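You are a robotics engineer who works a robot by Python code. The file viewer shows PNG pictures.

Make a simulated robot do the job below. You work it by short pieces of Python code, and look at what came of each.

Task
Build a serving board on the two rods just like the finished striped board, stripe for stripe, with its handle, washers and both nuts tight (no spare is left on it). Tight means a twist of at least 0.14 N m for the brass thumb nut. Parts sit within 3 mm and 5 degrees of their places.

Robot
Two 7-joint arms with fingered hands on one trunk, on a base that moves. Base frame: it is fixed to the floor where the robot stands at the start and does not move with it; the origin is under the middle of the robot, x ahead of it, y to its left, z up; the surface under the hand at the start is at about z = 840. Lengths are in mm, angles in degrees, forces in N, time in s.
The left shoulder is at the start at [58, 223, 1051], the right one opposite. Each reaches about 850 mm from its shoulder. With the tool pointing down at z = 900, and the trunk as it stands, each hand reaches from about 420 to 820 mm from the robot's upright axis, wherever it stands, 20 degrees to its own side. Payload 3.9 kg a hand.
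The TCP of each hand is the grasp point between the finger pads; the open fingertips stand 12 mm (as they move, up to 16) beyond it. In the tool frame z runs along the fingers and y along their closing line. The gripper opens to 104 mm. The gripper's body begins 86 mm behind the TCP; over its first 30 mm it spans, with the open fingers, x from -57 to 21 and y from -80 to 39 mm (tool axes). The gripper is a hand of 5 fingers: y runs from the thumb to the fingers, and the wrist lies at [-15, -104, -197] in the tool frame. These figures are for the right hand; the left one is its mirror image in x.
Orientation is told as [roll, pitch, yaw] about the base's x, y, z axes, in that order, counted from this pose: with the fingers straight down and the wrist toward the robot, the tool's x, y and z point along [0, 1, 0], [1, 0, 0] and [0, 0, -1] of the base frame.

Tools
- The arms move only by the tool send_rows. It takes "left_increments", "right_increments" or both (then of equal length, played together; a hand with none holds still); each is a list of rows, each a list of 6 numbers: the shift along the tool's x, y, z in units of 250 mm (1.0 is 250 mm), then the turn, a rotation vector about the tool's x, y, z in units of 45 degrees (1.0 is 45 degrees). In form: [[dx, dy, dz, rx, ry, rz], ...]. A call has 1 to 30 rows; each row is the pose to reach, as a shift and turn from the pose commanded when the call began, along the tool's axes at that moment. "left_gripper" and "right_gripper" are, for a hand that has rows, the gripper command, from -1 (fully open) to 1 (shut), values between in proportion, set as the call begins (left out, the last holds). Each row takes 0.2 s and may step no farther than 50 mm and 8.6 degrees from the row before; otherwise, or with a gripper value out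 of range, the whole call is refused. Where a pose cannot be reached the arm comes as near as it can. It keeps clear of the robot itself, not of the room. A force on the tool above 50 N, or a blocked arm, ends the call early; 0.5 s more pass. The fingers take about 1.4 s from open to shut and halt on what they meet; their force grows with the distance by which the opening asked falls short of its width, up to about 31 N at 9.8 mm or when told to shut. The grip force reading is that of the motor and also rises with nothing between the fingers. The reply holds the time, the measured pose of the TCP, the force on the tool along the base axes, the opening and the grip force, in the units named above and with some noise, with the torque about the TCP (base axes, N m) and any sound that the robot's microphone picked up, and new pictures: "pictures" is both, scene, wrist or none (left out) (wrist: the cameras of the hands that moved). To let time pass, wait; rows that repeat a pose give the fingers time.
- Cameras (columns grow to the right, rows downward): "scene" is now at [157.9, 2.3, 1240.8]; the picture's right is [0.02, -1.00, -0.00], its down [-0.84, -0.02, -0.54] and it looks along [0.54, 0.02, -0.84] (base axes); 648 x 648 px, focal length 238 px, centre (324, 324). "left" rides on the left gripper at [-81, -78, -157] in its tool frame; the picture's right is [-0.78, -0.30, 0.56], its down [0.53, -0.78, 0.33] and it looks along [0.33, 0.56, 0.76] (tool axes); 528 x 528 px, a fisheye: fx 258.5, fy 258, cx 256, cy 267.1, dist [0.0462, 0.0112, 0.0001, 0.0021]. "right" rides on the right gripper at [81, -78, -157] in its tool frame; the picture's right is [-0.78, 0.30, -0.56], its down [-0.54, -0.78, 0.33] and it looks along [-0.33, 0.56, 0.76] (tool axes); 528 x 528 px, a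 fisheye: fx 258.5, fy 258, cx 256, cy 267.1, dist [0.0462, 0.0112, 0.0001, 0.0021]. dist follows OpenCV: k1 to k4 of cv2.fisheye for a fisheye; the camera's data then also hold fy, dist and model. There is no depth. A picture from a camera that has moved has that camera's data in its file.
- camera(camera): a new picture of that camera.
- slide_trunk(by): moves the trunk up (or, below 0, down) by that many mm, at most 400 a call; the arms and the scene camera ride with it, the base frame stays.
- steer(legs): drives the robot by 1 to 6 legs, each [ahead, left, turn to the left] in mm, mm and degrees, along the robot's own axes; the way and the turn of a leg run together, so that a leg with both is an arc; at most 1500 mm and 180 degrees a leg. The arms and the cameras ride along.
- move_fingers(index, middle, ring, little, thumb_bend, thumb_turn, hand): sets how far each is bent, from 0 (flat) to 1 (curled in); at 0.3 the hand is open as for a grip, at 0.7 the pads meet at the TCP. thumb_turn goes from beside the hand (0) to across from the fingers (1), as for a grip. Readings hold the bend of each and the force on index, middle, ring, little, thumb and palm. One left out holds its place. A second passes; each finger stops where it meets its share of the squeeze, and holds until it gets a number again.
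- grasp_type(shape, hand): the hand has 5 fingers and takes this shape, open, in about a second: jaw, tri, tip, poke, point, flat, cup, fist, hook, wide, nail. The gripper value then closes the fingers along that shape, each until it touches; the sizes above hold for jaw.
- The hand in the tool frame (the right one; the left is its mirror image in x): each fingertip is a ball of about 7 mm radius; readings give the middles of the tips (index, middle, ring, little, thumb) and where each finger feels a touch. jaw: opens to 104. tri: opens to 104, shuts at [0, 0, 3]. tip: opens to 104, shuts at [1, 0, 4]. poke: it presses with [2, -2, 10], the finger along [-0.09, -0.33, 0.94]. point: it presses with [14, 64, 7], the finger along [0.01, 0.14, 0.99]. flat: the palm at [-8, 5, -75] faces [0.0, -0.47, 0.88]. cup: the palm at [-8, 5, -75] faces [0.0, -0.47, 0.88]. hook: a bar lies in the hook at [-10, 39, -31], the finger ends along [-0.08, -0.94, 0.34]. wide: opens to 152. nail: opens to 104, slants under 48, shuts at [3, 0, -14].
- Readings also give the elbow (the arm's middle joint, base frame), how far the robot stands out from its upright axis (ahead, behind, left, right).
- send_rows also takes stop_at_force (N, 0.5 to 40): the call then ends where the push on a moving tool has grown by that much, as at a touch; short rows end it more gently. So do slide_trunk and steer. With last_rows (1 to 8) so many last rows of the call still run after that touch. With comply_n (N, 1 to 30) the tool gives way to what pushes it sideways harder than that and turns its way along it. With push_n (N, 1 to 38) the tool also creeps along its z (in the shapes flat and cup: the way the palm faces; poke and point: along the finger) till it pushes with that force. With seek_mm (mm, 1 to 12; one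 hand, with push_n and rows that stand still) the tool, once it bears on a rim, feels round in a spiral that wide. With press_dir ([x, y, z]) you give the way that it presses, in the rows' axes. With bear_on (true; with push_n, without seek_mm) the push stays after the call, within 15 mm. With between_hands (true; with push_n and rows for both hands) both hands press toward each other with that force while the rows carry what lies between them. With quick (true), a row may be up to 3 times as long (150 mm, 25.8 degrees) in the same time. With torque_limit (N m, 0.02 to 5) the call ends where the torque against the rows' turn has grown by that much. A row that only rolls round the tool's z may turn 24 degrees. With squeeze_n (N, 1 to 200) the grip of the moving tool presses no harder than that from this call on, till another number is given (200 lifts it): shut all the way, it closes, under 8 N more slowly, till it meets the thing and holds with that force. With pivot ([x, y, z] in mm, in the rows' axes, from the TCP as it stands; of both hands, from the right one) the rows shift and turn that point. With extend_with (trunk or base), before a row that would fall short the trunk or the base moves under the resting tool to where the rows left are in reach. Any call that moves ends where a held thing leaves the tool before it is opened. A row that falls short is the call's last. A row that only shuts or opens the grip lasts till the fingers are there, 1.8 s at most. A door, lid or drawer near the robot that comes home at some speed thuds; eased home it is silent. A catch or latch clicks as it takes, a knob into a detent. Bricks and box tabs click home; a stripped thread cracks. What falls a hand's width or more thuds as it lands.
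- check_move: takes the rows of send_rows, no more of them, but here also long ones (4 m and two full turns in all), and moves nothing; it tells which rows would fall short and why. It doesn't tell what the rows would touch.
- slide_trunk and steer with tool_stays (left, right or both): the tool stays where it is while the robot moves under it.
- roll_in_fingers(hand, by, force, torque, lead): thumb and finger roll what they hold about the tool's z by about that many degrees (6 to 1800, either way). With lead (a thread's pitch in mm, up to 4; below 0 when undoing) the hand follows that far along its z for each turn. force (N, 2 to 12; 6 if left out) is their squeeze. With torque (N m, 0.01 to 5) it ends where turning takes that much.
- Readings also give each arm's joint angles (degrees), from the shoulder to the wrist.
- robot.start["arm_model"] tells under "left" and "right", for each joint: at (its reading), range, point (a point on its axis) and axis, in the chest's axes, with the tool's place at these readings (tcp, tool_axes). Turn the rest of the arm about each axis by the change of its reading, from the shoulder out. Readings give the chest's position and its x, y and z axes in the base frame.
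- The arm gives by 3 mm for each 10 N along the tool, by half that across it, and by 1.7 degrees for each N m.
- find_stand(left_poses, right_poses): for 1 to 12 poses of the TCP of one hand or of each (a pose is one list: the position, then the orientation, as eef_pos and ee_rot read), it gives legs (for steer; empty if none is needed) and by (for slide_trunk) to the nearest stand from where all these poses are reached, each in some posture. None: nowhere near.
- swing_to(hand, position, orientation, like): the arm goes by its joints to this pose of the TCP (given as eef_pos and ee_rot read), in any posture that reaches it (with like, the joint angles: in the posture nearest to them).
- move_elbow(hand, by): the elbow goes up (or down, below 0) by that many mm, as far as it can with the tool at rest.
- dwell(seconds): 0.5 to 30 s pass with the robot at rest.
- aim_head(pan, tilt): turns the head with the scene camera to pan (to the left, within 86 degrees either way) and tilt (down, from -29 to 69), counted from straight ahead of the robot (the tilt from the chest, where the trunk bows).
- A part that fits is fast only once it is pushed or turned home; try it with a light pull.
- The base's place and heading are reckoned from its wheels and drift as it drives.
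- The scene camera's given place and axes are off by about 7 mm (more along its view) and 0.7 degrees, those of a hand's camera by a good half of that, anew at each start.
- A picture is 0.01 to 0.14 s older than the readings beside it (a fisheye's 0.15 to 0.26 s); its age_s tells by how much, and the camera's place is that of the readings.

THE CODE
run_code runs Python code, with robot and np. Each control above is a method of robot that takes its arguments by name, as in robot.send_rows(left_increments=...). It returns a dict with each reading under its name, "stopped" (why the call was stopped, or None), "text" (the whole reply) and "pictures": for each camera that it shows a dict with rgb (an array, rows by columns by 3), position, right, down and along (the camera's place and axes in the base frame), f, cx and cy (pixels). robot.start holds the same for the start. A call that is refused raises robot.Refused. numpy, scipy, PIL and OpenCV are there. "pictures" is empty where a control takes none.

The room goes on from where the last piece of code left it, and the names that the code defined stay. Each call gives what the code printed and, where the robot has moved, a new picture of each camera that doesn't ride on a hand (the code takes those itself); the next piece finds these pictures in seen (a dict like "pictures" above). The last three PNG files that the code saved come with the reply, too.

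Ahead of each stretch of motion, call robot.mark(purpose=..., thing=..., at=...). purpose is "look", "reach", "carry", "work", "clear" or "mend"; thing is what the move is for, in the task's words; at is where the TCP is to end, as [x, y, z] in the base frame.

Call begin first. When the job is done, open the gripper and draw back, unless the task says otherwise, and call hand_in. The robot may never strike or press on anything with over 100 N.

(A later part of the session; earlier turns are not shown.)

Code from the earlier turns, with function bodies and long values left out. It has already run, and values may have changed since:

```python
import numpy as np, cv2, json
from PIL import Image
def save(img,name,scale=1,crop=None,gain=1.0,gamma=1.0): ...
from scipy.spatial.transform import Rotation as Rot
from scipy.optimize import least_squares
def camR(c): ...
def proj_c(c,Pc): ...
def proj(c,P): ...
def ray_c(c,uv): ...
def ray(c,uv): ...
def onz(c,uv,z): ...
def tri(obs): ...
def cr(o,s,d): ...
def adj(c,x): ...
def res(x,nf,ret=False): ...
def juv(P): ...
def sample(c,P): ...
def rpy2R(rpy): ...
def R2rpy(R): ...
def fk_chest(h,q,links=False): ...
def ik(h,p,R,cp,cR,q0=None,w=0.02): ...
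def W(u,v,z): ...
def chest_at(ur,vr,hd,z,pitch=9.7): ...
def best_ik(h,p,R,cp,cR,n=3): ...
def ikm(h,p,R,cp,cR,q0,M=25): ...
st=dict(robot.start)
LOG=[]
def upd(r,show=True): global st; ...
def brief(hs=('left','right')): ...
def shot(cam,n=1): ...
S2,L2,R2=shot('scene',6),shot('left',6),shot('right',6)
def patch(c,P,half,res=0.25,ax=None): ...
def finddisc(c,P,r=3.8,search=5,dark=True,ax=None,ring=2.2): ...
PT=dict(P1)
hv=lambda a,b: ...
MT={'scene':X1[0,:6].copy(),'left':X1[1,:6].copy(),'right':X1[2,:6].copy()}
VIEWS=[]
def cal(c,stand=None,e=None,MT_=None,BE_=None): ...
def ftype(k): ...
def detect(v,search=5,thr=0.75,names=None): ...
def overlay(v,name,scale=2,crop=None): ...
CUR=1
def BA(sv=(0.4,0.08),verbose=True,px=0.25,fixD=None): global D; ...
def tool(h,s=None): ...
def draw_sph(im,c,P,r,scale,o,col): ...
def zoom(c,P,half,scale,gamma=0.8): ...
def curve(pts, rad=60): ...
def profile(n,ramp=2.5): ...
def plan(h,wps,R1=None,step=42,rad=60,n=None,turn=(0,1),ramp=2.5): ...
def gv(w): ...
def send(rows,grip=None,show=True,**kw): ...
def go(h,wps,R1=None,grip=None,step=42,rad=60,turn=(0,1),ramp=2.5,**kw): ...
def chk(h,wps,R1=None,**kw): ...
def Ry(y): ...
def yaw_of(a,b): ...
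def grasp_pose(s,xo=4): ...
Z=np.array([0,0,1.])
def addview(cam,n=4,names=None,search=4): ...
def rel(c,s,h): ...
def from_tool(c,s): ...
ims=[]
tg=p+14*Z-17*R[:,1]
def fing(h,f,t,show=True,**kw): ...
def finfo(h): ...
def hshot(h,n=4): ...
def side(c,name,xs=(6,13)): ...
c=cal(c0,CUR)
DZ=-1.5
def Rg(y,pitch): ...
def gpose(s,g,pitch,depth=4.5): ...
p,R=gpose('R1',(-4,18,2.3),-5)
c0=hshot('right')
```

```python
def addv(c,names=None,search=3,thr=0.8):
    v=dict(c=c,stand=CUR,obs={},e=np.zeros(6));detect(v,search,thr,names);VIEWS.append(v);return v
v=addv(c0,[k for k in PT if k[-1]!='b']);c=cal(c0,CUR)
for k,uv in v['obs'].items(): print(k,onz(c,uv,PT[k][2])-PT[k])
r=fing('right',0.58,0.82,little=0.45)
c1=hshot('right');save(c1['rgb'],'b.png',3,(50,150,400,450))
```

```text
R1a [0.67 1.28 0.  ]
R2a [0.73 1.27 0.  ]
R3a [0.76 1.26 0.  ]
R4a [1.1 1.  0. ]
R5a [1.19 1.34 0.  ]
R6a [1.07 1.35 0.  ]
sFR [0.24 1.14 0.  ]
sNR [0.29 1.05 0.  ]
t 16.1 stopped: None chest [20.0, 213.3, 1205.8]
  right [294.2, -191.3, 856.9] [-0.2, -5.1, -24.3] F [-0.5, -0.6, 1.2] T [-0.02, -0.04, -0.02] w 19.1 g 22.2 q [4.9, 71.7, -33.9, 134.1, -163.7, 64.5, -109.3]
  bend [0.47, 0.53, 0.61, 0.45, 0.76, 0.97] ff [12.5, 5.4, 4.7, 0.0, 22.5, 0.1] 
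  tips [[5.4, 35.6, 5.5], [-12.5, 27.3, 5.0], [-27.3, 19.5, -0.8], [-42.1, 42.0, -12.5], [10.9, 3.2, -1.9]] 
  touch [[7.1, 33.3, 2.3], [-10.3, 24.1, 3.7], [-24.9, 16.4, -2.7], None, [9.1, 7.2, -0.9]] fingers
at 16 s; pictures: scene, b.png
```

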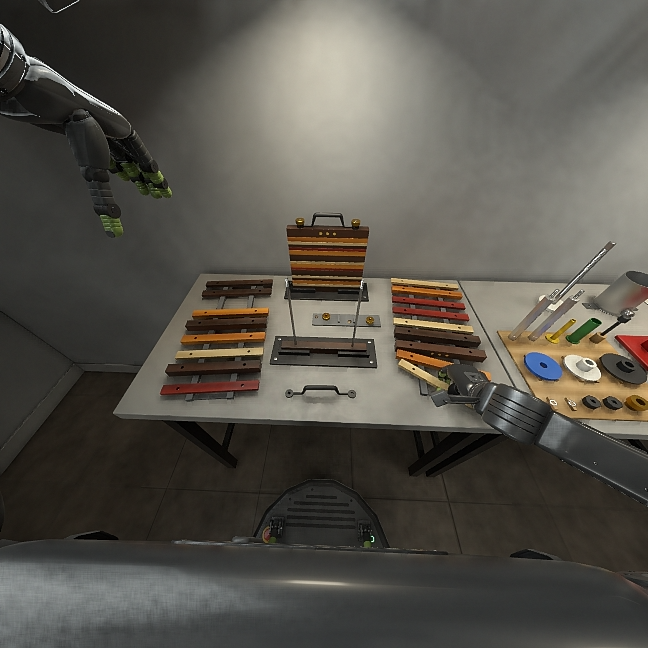

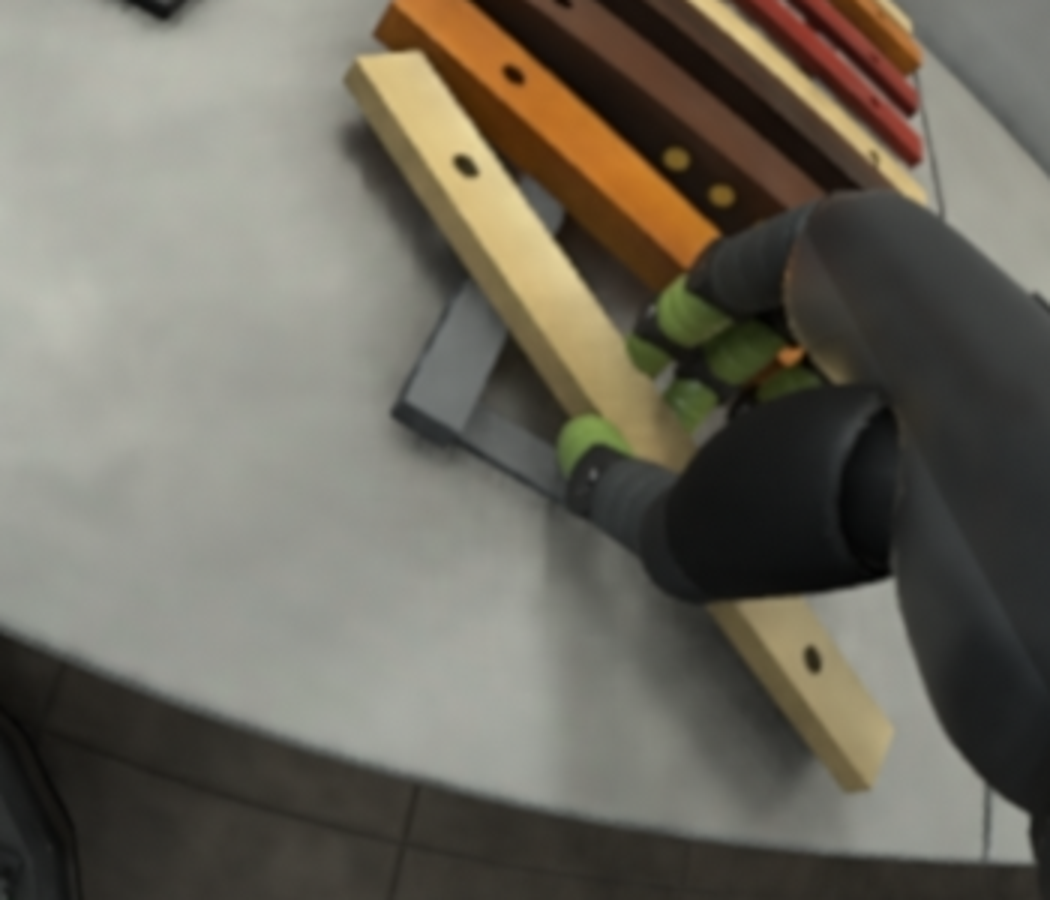

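```python
robot.mark(purpose='mend',thing='cream strip (stripe 1)',at=st['right_eef_pos'])
r=fing('right',0.55,0.70,index=0.57,middle=0.545,ring=0.53,little=0.45,thumb_turn=1.0)
c1=hshot('right');save(c1['rgb'],'b.png',3,(50,130,400,450))
```

```text
t 17.4 stopped: None chest [20.1, 213.1, 1205.8]
  right [294.2, -191.5, 856.4] [-0.3, -5.2, -24.3] F [1.0, 0.5, -0.4] T [0.0, 0.02, 0.02] w 7.5 g 0.4 q [5.0, 71.6, -33.9, 134.0, -163.7, 64.6, -109.4]
  bend [0.59, 0.54, 0.53, 0.45, 0.73, 0.99] ff [0.4, 0.1, 0.0, 0.0, 0.3, 0.0] 
  tips [[6.9, 21.9, 2.8], [-10.6, 28.4, 4.0], [-27.5, 30.1, -0.1], [-42.1, 42.0, -12.5], [7.6, 0.2, 1.1]] 
  touch [[7.1, 18.0, -2.5], None, None, None, [7.1, 2.7, -8.4]] fingers
at 17 s; pictures: scene, b.png
```

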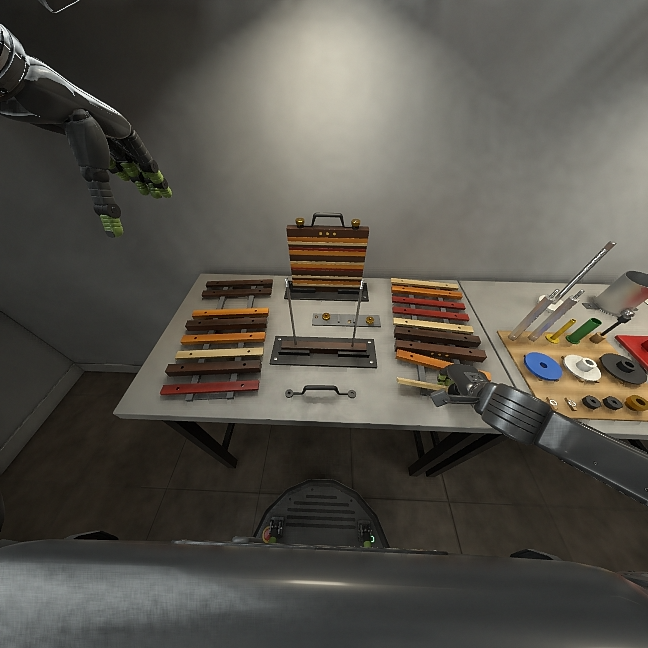

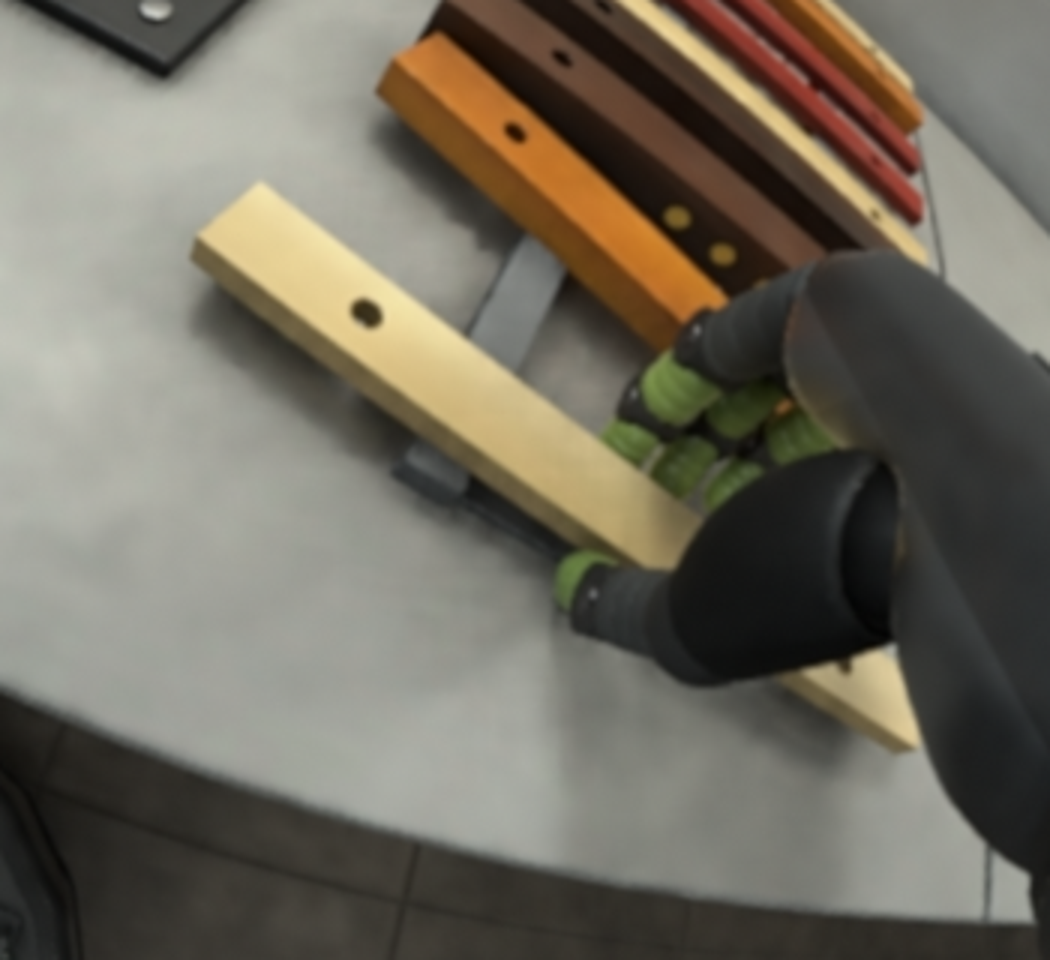

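```python
r=upd(robot.dwell(seconds=0.5),False);brief(['right']);finfo('right')
print([l for l in r['text'].split('\n') if not l.startswith(('left_','right_'))])
c1=hshot('right');save(c1['rgb'],'b.png',3,(50,130,400,450))
cs=cal(shot('scene',4),CUR);im,o=zoom(cs,tool('right')[0],70,7);Image.fromarray(im).save('c.png')
```

```text
t 17.9 stopped: None chest [20.1, 213.2, 1205.8]
  right [294.2, -191.4, 856.4] [-0.3, -5.2, -24.3] F [0.2, 0.6, -0.4] T [0.01, -0.02, -0.01] w 18.8 g 0.5 q [5.0, 71.6, -33.9, 134.0, -163.7, 64.6, -109.4]
  bend [0.62, 0.54, 0.53, 0.45, 0.67, 1.0] ff [0.2, 0.0, 0.1, 0.0, 0.1, 0.0] 
  tips [[7.5, 19.3, 2.2], [-10.6, 28.4, 4.0], [-27.5, 30.1, -0.1], [-42.1, 42.0, -12.5], [-2.0, -14.7, 4.2]] 
  touch None fingers
['time: 17.9', 'trunk travel left (down, up): [-320.0, 71.0]', 'robot x, y, heading: [43.1, 207.3, -17.8]', 'stands out: [479.0, 356.0, 547.0, 607.0]', 'chest position: [20.1, 213.2, 1205.8]', 'chest axes: [[0.953, -0.3024, -0.0203], [0.3024, 0.9532, 0.0003], [0.0192, -0.0064, 0.9998]]', 'head pan, tilt: [1.4, 47.4]']
at 18 s; pictures: scene, b.png, c.png
```

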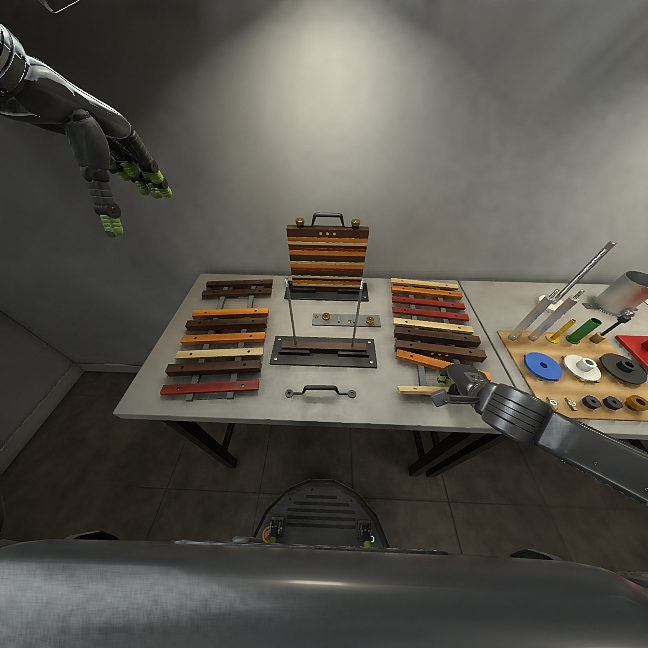

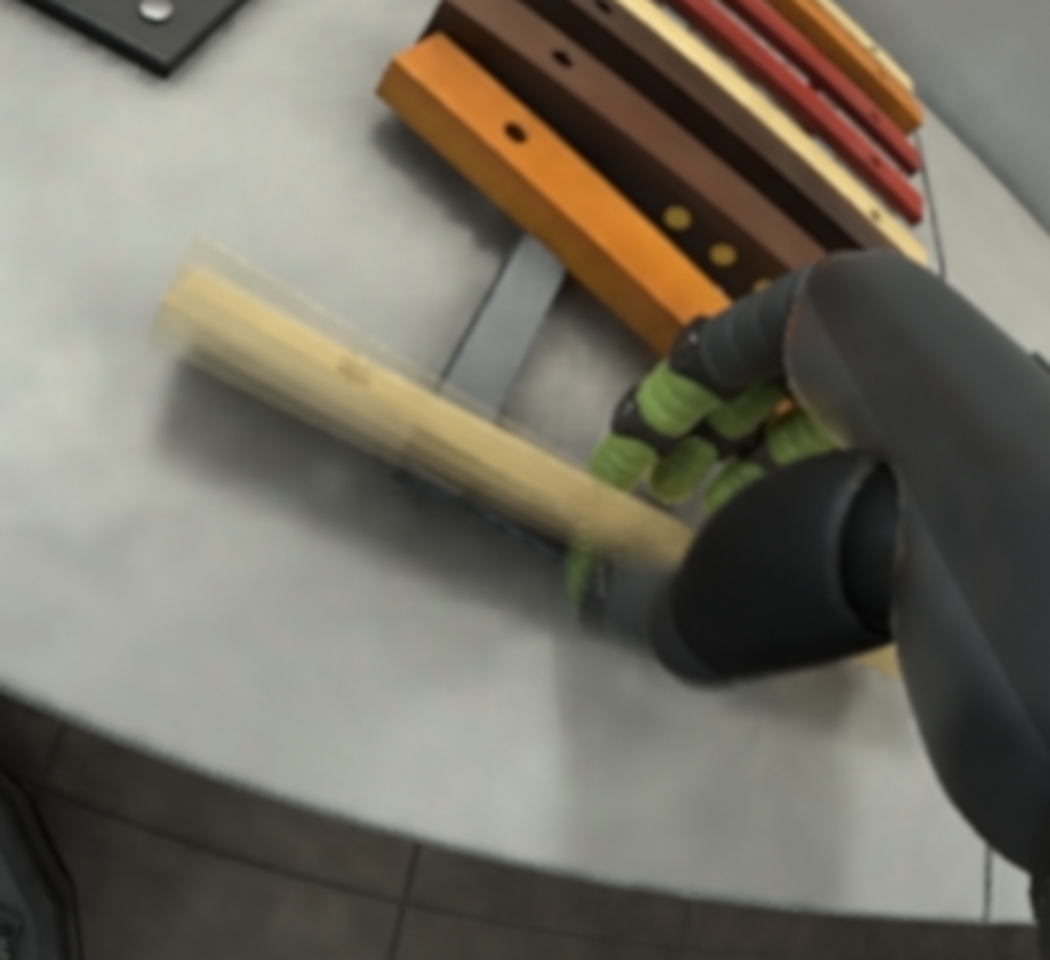

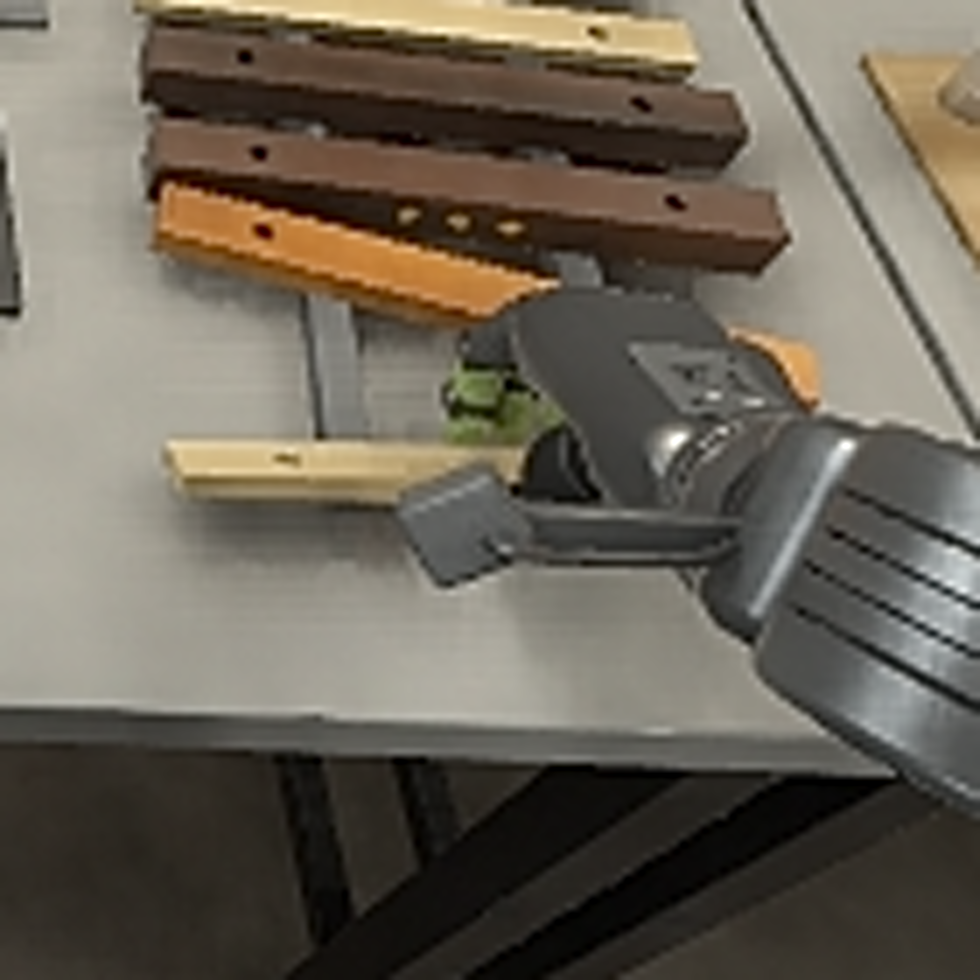

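```python
r=upd(robot.dwell(seconds=0.5),False);brief(['right']);finfo('right')
print([l for l in r['text'].split('\n') if not l.startswith(('left_','right_'))])
c1=hshot('right');save(c1['rgb'],'b.png',3,(30,130,400,450))
cs=cal(shot('scene',4),CUR);im,o=zoom(cs,tool('right')[0],70,7);Image.fromarray(im).save('c.png')
```

```text
t 18.7 stopped: None chest [20.1, 213.2, 1205.8]
  right [294.2, -191.5, 856.4] [-0.3, -5.2, -24.3] F [-0.2, -0.5, -0.1] T [0.02, 0.01, -0.01] w 8.4 g 0.3 q [5.0, 71.6, -33.9, 134.0, -163.7, 64.6, -109.4]
  bend [0.62, 0.54, 0.53, 0.45, 0.72, 0.99] ff [0.2, 0.0, 0.0, 0.0, 0.2, 0.1] 
  tips [[7.5, 19.3, 2.2], [-10.6, 28.4, 4.0], [-27.5, 30.1, -0.1], [-42.1, 42.0, -12.5], [6.7, -4.4, 2.3]] 
  touch None fingers
['time: 18.7', 'trunk travel left (down, up): [-320.0, 71.0]', 'robot x, y, heading: [43.1, 207.3, -17.8]', 'stands out: [480.0, 356.0, 547.0, 607.0]', 'chest position: [20.1, 213.2, 1205.8]', 'chest axes: [[0.953, -0.3023, -0.0203], [0.3024, 0.9532, 0.0003], [0.0192, -0.0065, 0.9998]]', 'head pan, tilt: [1.4, 47.4]']
at 19 s; pictures: scene, b.png, c.png
```

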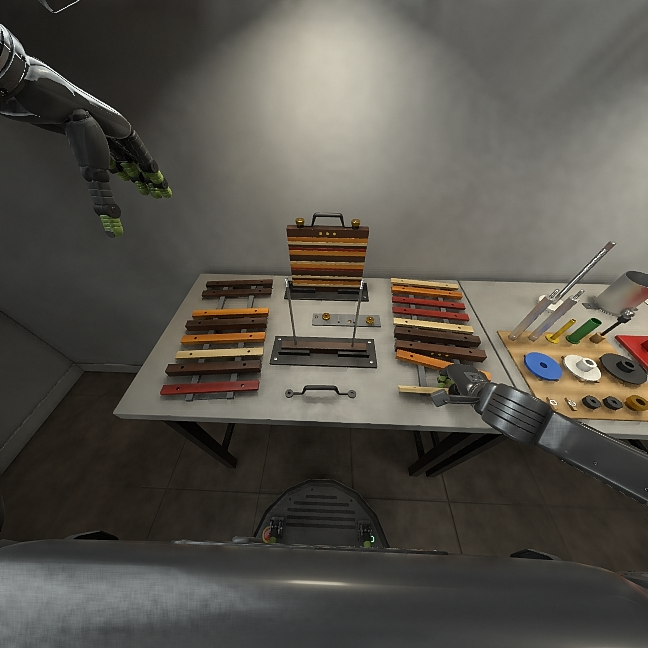

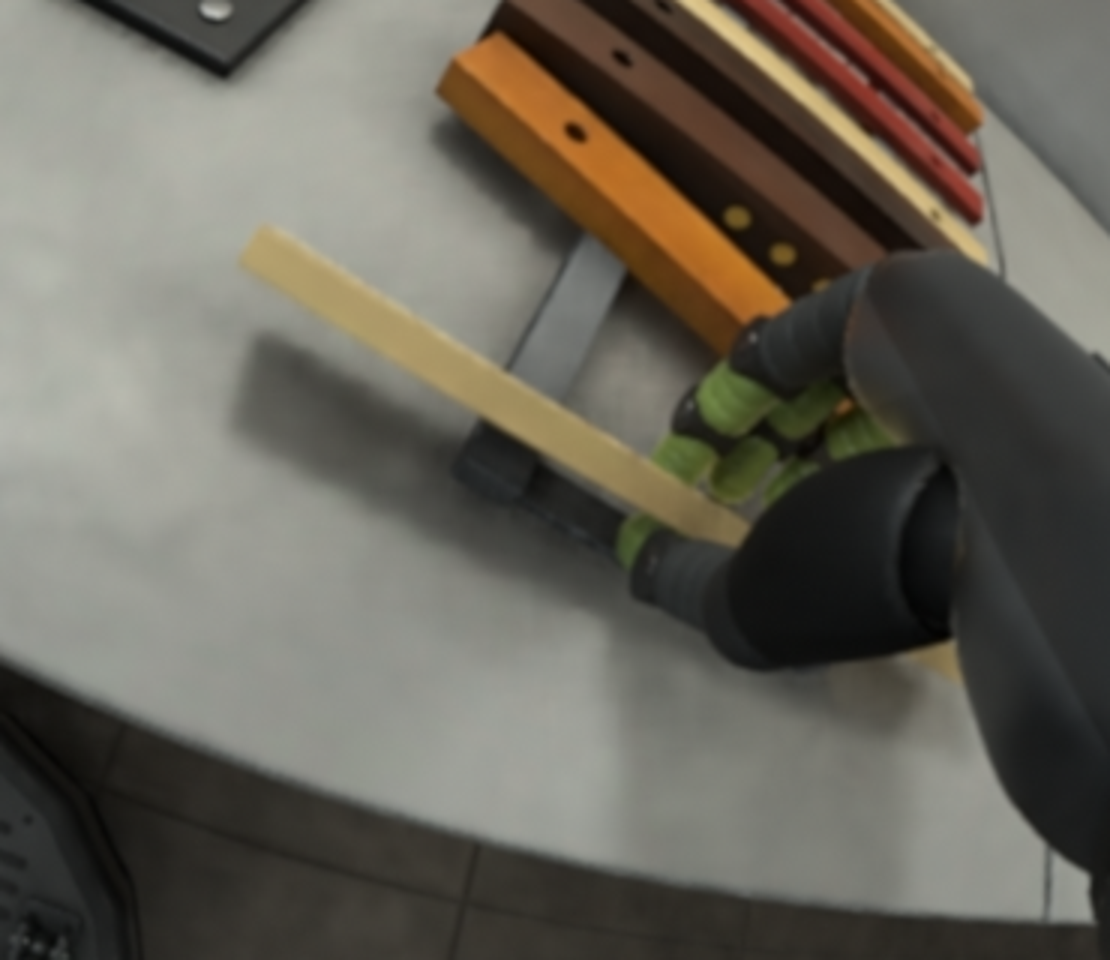

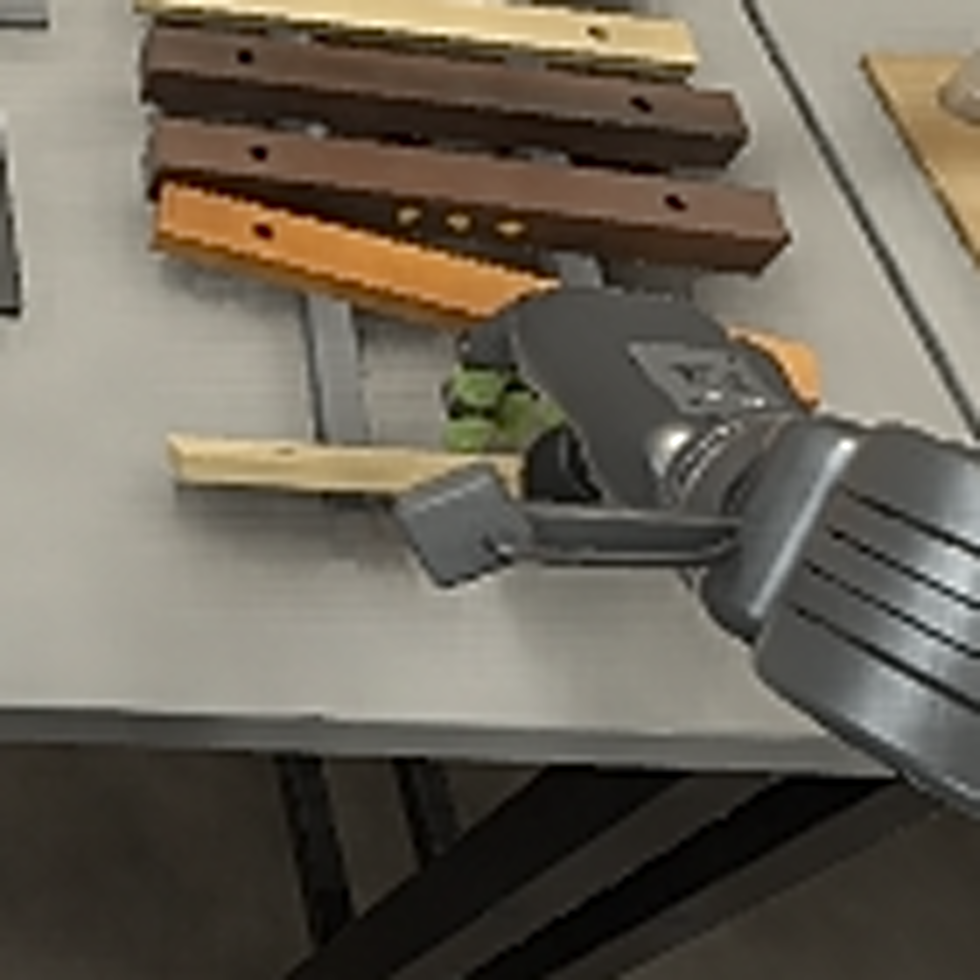

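```python
c=cal(c1,CUR);p,R=tool('right');Rl=Ry(-24.3)
def loc(P): return Rl.T@(P-p)*[1,1,-1]
A=tri([(c,np.array([30,130])+np.array([264,227])/3),(cs,o+np.array([170,443])/7)]);print('near top edge end',loc(A),A)
A=tri([(c,np.array([30,130])+np.array([239,263])/3),(cs,o+np.array([178,478])/7)]);print('near bottom edge end',loc(A),A)
for uv in ((452,470),(466,440),(525,492)):
    for z in (842,852): print(uv,z,loc(onz(c,np.array([30,130])+np.array(uv)/3,z)))
print(loc(PT['R1a']),loc(PT['R2a']),loc(onz(c,np.array([30,130])+np.array([576,131])/3,PT['R2a'][2])))
cpre=cal(VIEWS[9]['c'],CUR,VIEWS[9]['e'])
for uv in ((322,630),(329,617),(352,633),(358,646)):
    for z in (842,852): print(uv,z,loc(onz(cpre,np.array(uv)/2,z)))
c2=hshot('right',1);save(c2['rgb'],'b.png',3,(30,130,400,450))
```

```text
near top edge end [116.57  -6.69  21.24] [336.07 -82.5  877.64]
near bottom edge end [114.84 -18.91  22.45] [324.22 -79.06 878.85]
(452, 470) 842 [ 54.63  -5.68 -14.4 ]
(452, 470) 852 [ 56.11 -11.    -4.4 ]
(466, 440) 842 [ 54.98   3.42 -14.4 ]
(466, 440) 852 [56.43 -2.46 -4.4 ]
(525, 492) 842 [ 35.98  -0.37 -14.4 ]
(525, 492) 852 [38.59 -6.01 -4.4 ]
[76.03 18.78  6.12] [75.94 70.84 11.95] [74.92 93.79 11.95]
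(322, 630) 842 [ 53.01  -6.94 -14.4 ]
(322, 630) 852 [54.21 -9.64 -4.4 ]
(329, 617) 842 [ 52.91  -0.53 -14.4 ]
(329, 617) 852 [54.11 -3.54 -4.4 ]
(352, 633) 842 [ 41.15  -1.65 -14.4 ]
(352, 633) 852 [42.9 -4.6 -4.4]
(358, 646) 842 [ 36.41  -5.37 -14.4 ]
(358, 646) 852 [38.39 -8.14 -4.4 ]
at 19 s; pictures: b.png
```

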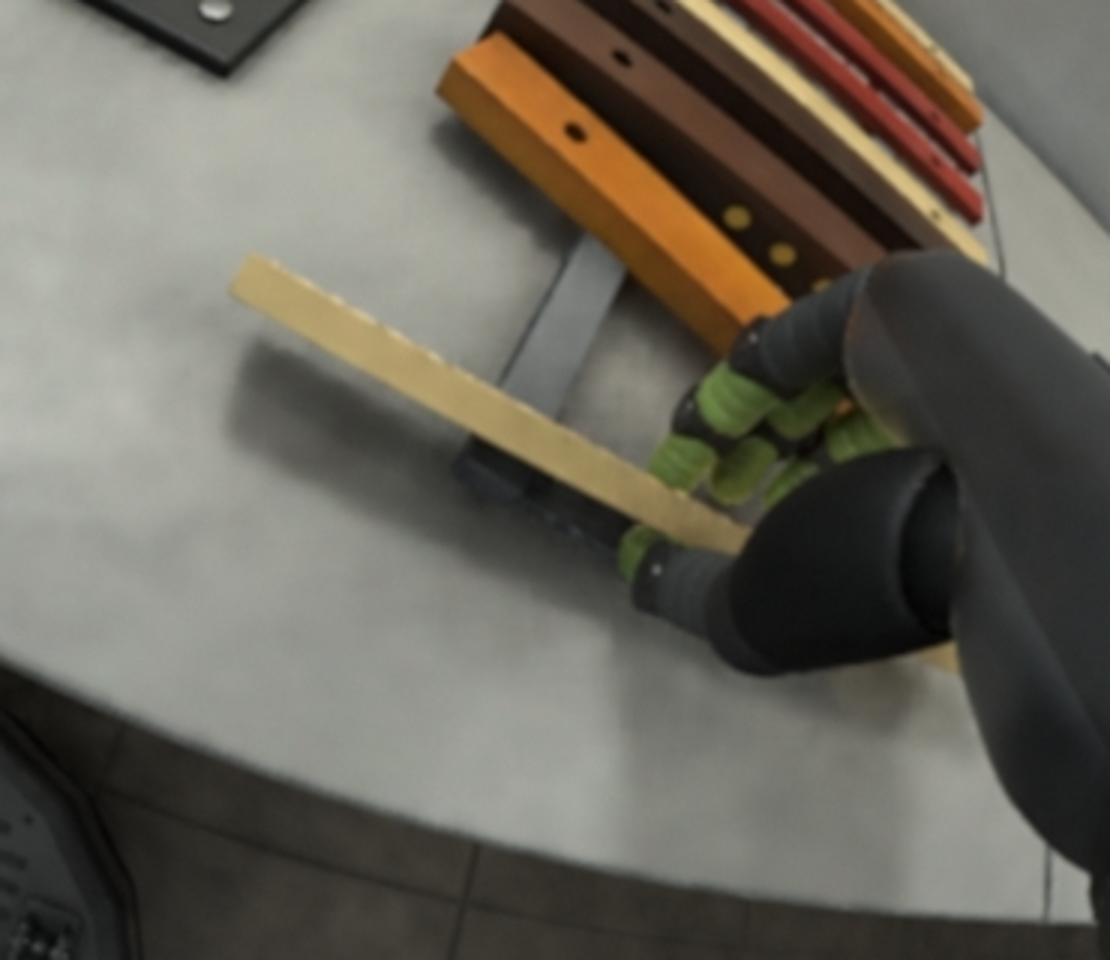

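```python
p,R=tool('right');tg=p+16*Rl[:,1]+[0,0,1.5]
robot.mark(purpose='mend',thing='cream strip (stripe 1)',at=tg.tolist())
rows=plan('right',[tg],Ry(-24.5),n=5,ramp=1.5)
r=send({'right':rows},{'right':gv(25)});finfo('right')
c1=hshot('right',1);save(c1['rgb'],'b.png',3,(30,130,400,450))
```

```text
t 20.4 stopped: None chest [20.3, 213.2, 1205.8]
  right [309.4, -198.3, 858.1] [0.1, -0.2, -24.6] F [-0.7, -0.7, 0.1] T [0.0, -0.03, 0.03] w 25.5 g 0.0 q [12.4, 68.4, -34.4, 129.6, -152.9, 68.0, -116.9]
  >> ["right joints allow a turn about the tool's z of: [310.0, -40.0]"]
  bend [0.6, 0.61, 0.61, 0.61, 0.6, 1.0] ff [0.0, 0.1, 0.1, 0.0, 0.0, 0.0] 
  tips [[5.7, 19.9, 3.4], [-10.3, 19.7, 4.2], [-26.6, 20.4, 0.2], [-42.7, 21.0, -12.2], [0.2, -20.8, 2.7]] 
  touch None jaw
at 20 s; pictures: scene, b.png
```

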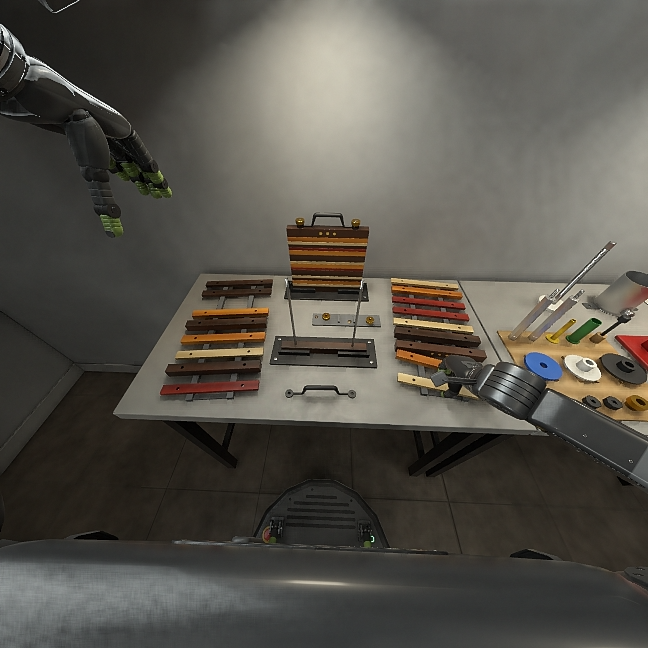

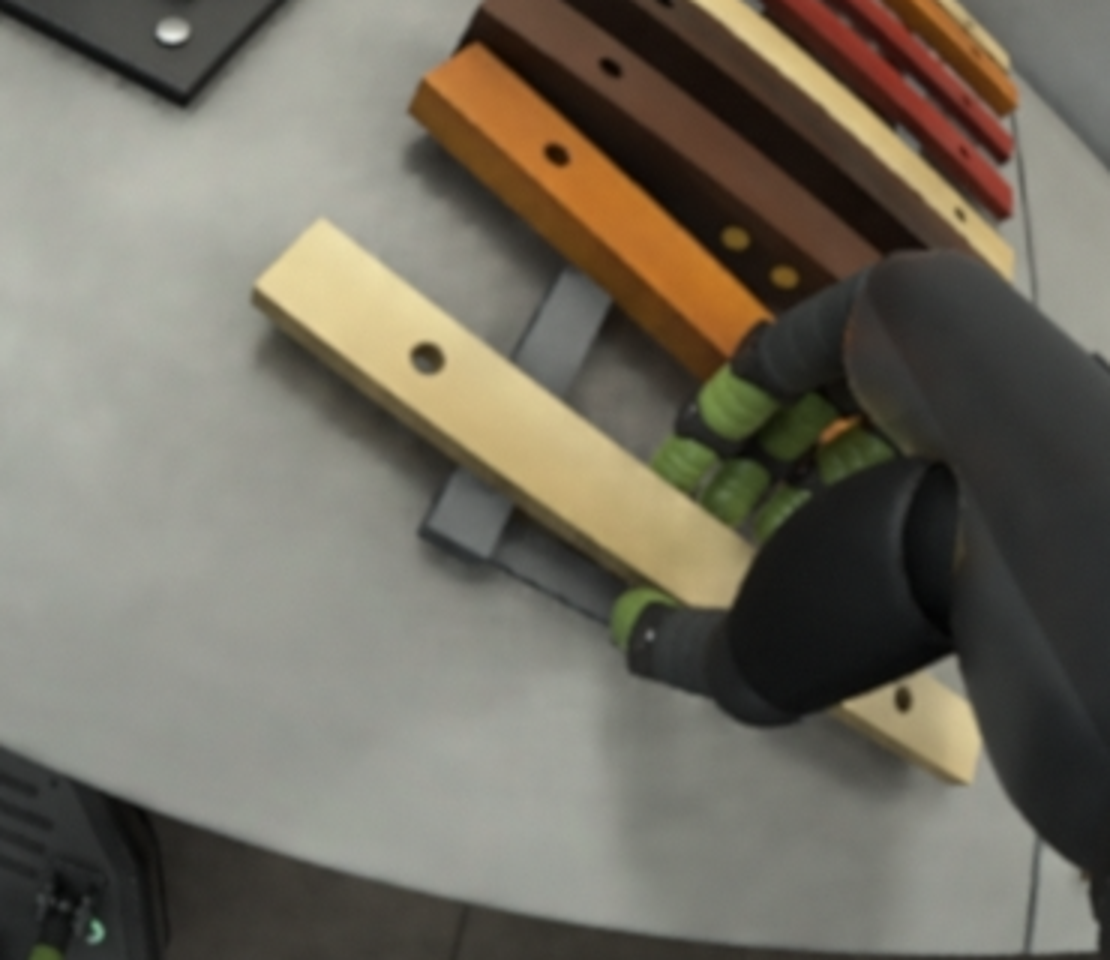

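```python
BA(verbose=False,fixD=160);print(MT,PT['R3a'],PT['rtR'])
rows=[]
items=[(0,robot.start,'right'),(3,LOG[0],'right'),(0,robot.start,'left'),(10,LOG[2],'left'),(2,robot.start,'right'),(9,LOG[2],'right'),(1,robot.start,'left'),(11,LOG[2],'left')]
for vi,s,h in items:
    v=VIEWS[vi];c=cal(v['c'],v['stand'],v['e']);c_=cal(v['c'],None,v['e'])
    p,R=tool(h,s);tips=np.array(s[h+'_fingertips'])@R.T+p
    half=16 if v['c']['cam']=='scene' else 24;sc=384//(2*half)
    im,o=zoom(c_,(tips[0]+tips[1])/2,half,sc,0.6)
    for t in tips[:3]: draw_sph(im,c_,t,7,sc,o,(255,0,255))
    rows.append(im)
Image.fromarray(np.vstack([np.hstack(rows[:4]),np.hstack(rows[4:])])).save('a.png')
```

```text
{'scene': array([ 9.29, -3.55, -8.95,  0.24,  0.  , -0.45]), 'left': array([-4.06,  3.63, 11.63,  0.32, -0.01,  0.19]), 'right': array([ 2.58,  2.11, -0.42,  0.  , -0.61,  0.3 ])} [ 437.33 -172.86  879.59] [ 479.75  -13.46 1106.96]
at 20 s; pictures: a.png
```

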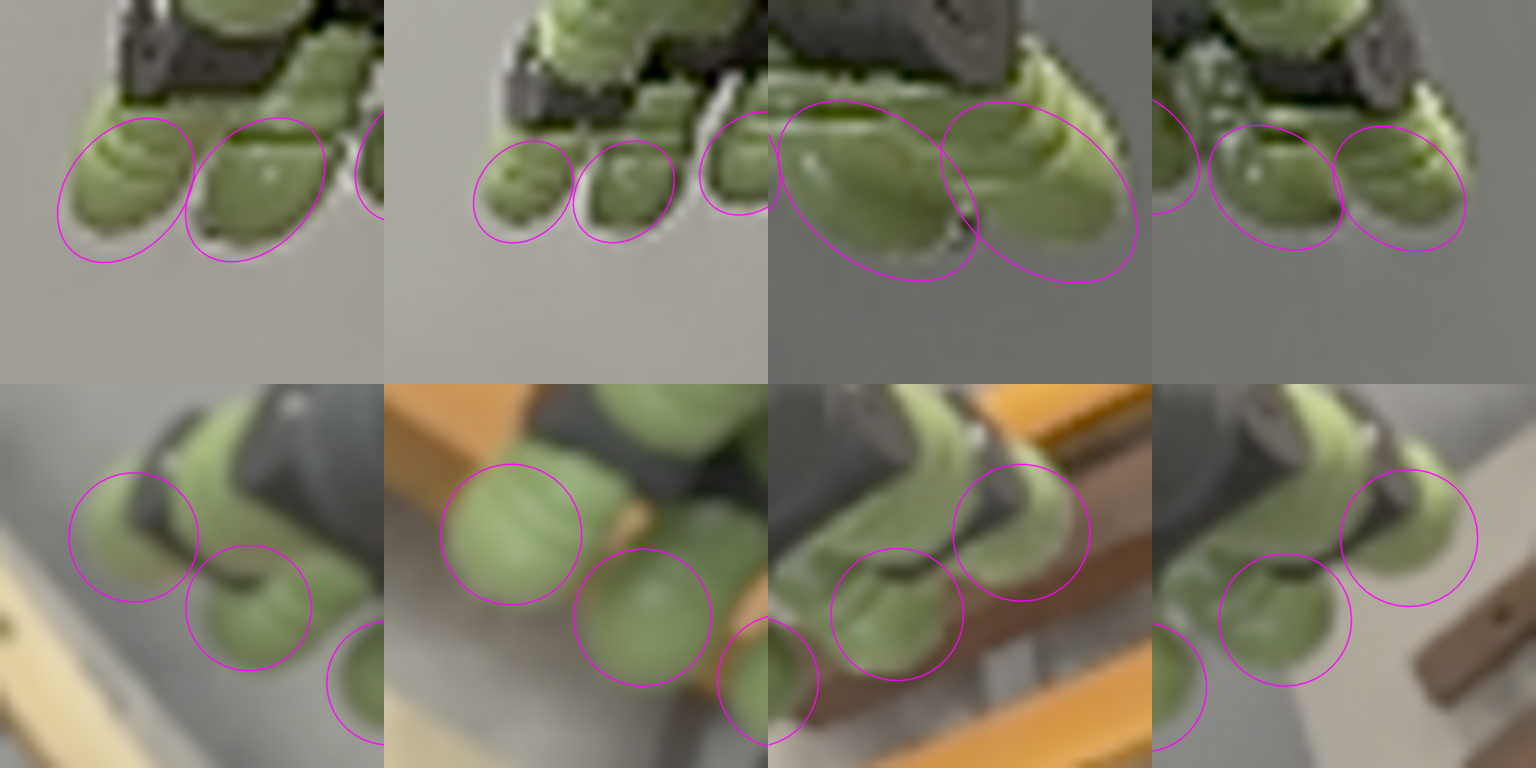

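```python
from scipy.ndimage import map_coordinates,gaussian_filter1d
def samp_px(img,uv):
    return np.stack([map_coordinates(img[...,k],[uv[...,1]-.5,uv[...,0]-.5],order=3,mode='nearest',prefilter=False) for k in range(3)],-1)
def edge_find(img,u,n,rng,sig=0.7):
    t=np.arange(-rng-1.5,rng+1.51,0.2);pr=samp_px(img,u[:,None,:]+t[None,:,None]*n[:,None,:])
    g=np.linalg.norm(gaussian_filter1d(pr,sig/0.2*0.5,axis=1,order=1),axis=2)/0.2
    ins=abs(t)<=rng;gw=g*np.exp(-.5*(t/(rng*1.2))**2)*ins
    i=np.clip(gw.argmax(1),1,len(t)-2);k=np.arange(len(u))
    for _ in range(4):
        i=np.clip(np.where(g[k,i+1]>g[k,i],i+1,np.where(g[k,i-1]>g[k,i],i-1,i)),1,len(t)-2)
    a,b,c_=g[k,i-1],g[k,i],g[k,i+1];ok=(b>=a)&(b>=c_)
    return t[i]+0.2*np.clip((a-c_)/(2*(a-2*b+c_)-1e-9),-1,1),b*ok
# strip frame: origin middle of top face, X along (left), Y away from robot, Zd down; same handedness as tool
def strip_edges(hh,sg,outer=True):
    E=[]
    def seg(a,b,n,tag):
        a=np.array(a,float);b=np.array(b,float)
        for f in np.linspace(0,1,n): E.append((a+(b-a)*f,(b-a)/np.linalg.norm(b-a),tag))
    seg((sg*28,12,0),(sg*116,12,0),16,0);seg((sg*28,-12,0),(sg*116,-12,0),16,1);seg((sg*28,-12,hh),(sg*116,-12,hh),16,2)
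    seg((sg*120,-9,0),(sg*120,9,0),6,3)
    if outer:
        seg((-sg*98,-12,0),(-sg*116,-12,0),4,4);seg((-sg*88,-12,hh),(-sg*114,-12,hh),5,5);seg((-sg*120,-9,0),(-sg*120,3,0),4,6)
    return np.array([e[0] for e in E]),np.array([e[1] for e in E]),np.array([e[2] for e in E])
def fit_strip(c,p0,R0,hh,sg,prior=(5,5,3,10,5,6),outer=True,rngs=(6,3,2,1.2),name=None,holes=(1,-1),verbose=True):
    X,Dr,tag=strip_edges(hh,sg,outer);x=np.zeros(6);img=c['rgb'].astype(np.float32)
    pose=lambda x:(p0+R0@x[:3],R0@Rot.from_rotvec(np.radians(x[3:])).as_matrix())
    for rg in rngs:
        p,R=pose(x);u=proj(c,p+X@R.T);d=proj(c,p+(X+Dr)@R.T)-u;d/=np.linalg.norm(d,axis=1)[:,None];n=np.c_[-d[:,1],d[:,0]]
        t,g=edge_find(img,u,n,rg);tu=u+t[:,None]*n;w=np.clip(g/8,0,1)
        if rg>3: w=w*(tag<4)
        H=[]
        for s_ in holes:
            Ph=np.array([s_*sg*80,0,0.]);uv,sc=finddisc(c,p+R@Ph,r=3.7,search=max(rg,2),ax=(R[:,1],R[:,0]))
            if uv is not None and sc>(0.8 if s_==1 else 0.88): H.append((Ph,uv,sc))
        def f(x):
            p,R=pose(x);r=[((proj(c,p+X@R.T)-tu)*n).sum(1)*w/0.35]
            for Ph,uv,sc in H: r.append((proj(c,p+R@Ph)[0]-uv)/0.15)
            r.append(x/np.array(prior));return np.concatenate(r)
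        s=least_squares(f,x,loss='soft_l1' if rg>3 else 'cauchy',f_scale=1.5);x=s.x
    p,R=pose(x);r=f(x);rr=r[:len(X)]*.35
    sd=np.sqrt(np.diag(np.linalg.inv(s.jac.T@s.jac)))
    if verbose: print('  fit',x,'sd',sd,'edge res',np.array([np.median(rr[tag==k]) for k in np.unique(tag)]),'mad %.2f'%np.median(abs(rr)),'holes',[round(float(q[2]),2) for q in H],r[len(X):-6]*.15)
    if name:
        im,o=zoom(c,p+R[:,0]*sg*20,150,4)
        for q in tu: cv2.circle(im,tuple(np.round((q-o)*4-.5).astype(int).tolist()),2,(255,0,255),-1)
        for a,b in (((-120,-12,0),(120,-12,0)),((-120,12,0),(120,12,0)),((-120,-12,hh),(120,-12,hh)),((120,-12,0),(120,12,0)),((-120,-12,0),(-120,12,0))):
            Q=p+np.linspace(a,b,30)@R.T;cv2.polylines(im,[np.round(((proj(c,Q)-o)*4-.5)*16).astype(np.int32)],False,(0,255,255),1,cv2.LINE_AA,4)
        Image.fromarray(im).save(name)
    return p,R
c1=hshot('right',4);c=cal(c1,CUR);p,R=tool('right')
ps,Rs=fit_strip(c,np.r_[p[:2],862.5]-4*R[:,0],Ry(-29),9.7,1,name='a.png')
print(ps,R2rpy(Rs),R.T@(ps-p))
```

```text
fit [  2.86  11.35  24.66 -25.29   3.22  -0.07] sd [0.35 0.26 0.47 0.55 0.36 0.1 ] edge res [-0.06  0.03 -0.02 -0.04 -0.08  0.    0.06] mad 0.07 holes [] []
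[ 319.04 -204.94  837.83] [  3.43 -25.28 -29.7 ] [-2.06 11.46 20.3 ]
at 20 s; pictures: a.png
```

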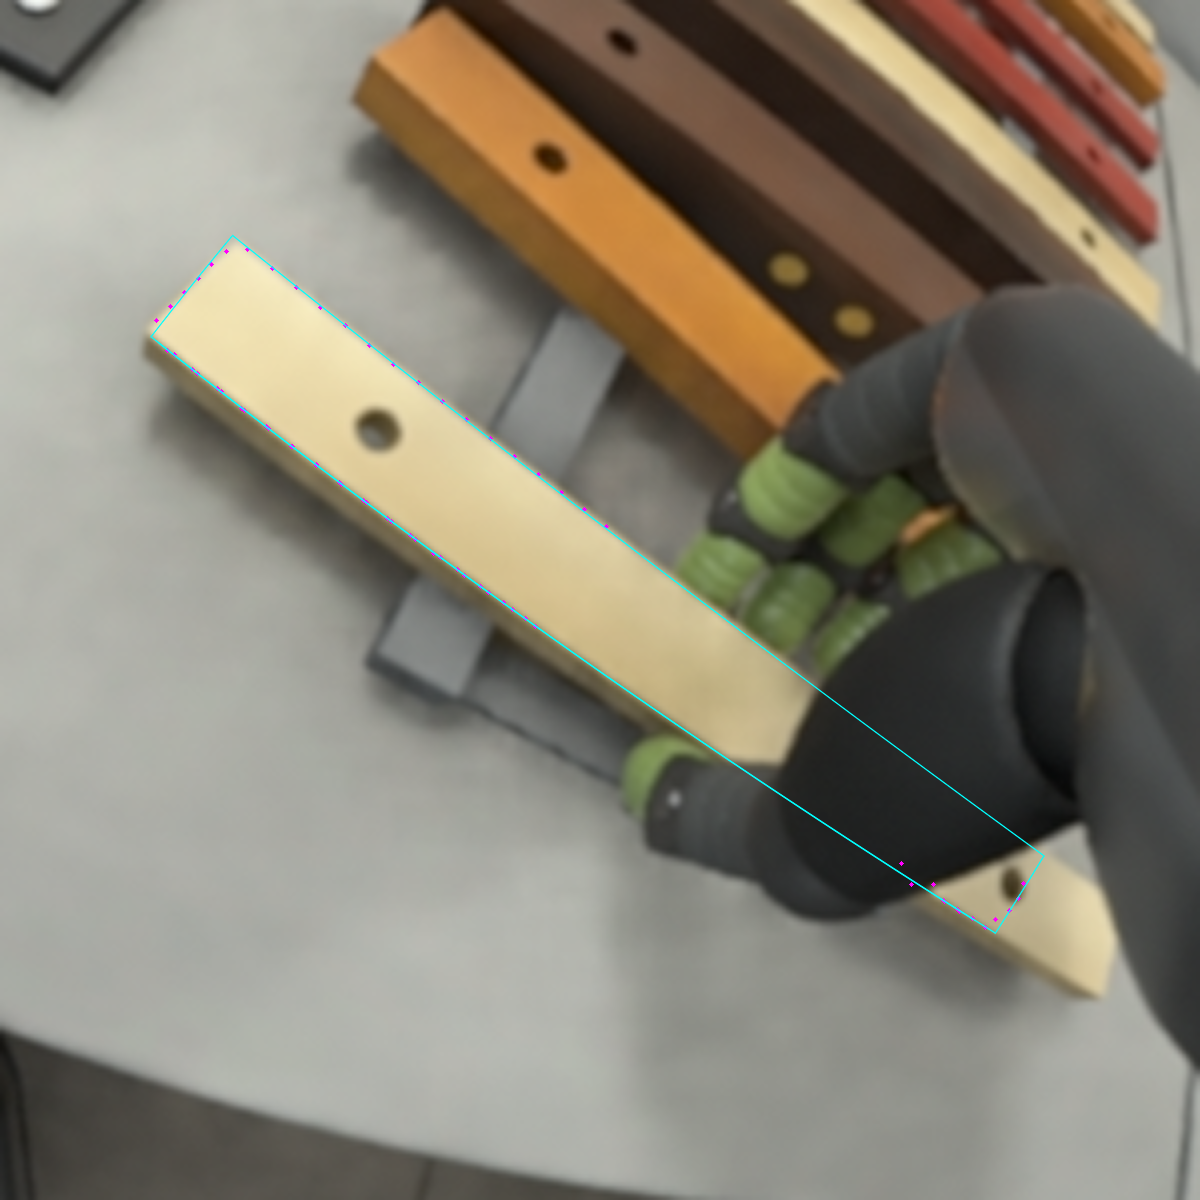

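```python
def init_strip(c,p0,R0,sg,search=12,yr=14):
    ax=(R0[:,1],R0[:,0]);Ph=p0+R0[:,0]*sg*80
    uv,sc=finddisc(c,Ph,r=3.7,search=search,ax=ax)
    d=ray(c,uv);n=R0[:,2];Ph=c['position']+d*((Ph-c['position'])@n)/(d@n)
    best=None;img=c['rgb'].astype(np.float32)
    for a in np.arange(-yr,yr+.1,0.5):
        R=R0@Rot.from_euler('z',a,degrees=True).as_matrix();s=0
        xs=sg*np.linspace(-50,36,20)
        for y in (-12,12):
            A=Ph+xs[:,None]*R[:,0]+(y-1)*R[:,1];B=A+2*R[:,1]
            s+=np.sqrt(np.linalg.norm(samp_px(img,proj(c,A))-samp_px(img,proj(c,B)),axis=1)).mean()
        if best is None or s>best[0]: best=(s,R)
    R=best[1];return Ph-R[:,0]*sg*80,R,sc
p0,R0_,sc=init_strip(c,np.r_[p[:2],862.5]-4*R[:,0],Ry(-29),1);print(p0,R2rpy(R0_),sc)
ps,Rs=fit_strip(c,p0,R0_,9.7,1,name='a.png',rngs=(2.5,2,1.2))
print(ps,R2rpy(Rs),R.T@(ps-p))
```

```text
[ 305.56 -203.09  862.49] [  0.    0.  -29.5] 0.9758406
  fit [ 0.12  0.35  1.08 -2.08 -0.26  0.32] sd [0.12 0.14 0.25 0.43 0.16 0.09] edge res [ 0.09  0.01 -0.09  0.07 -0.11  0.08 -0.05] mad 0.08 holes [0.98] [-0.08 -0.09]
[ 305.92 -203.16  861.41] [ -0.25  -2.08 -29.81] [-5.86 -1.13 -3.33]
at 20 s; pictures: a.png
```

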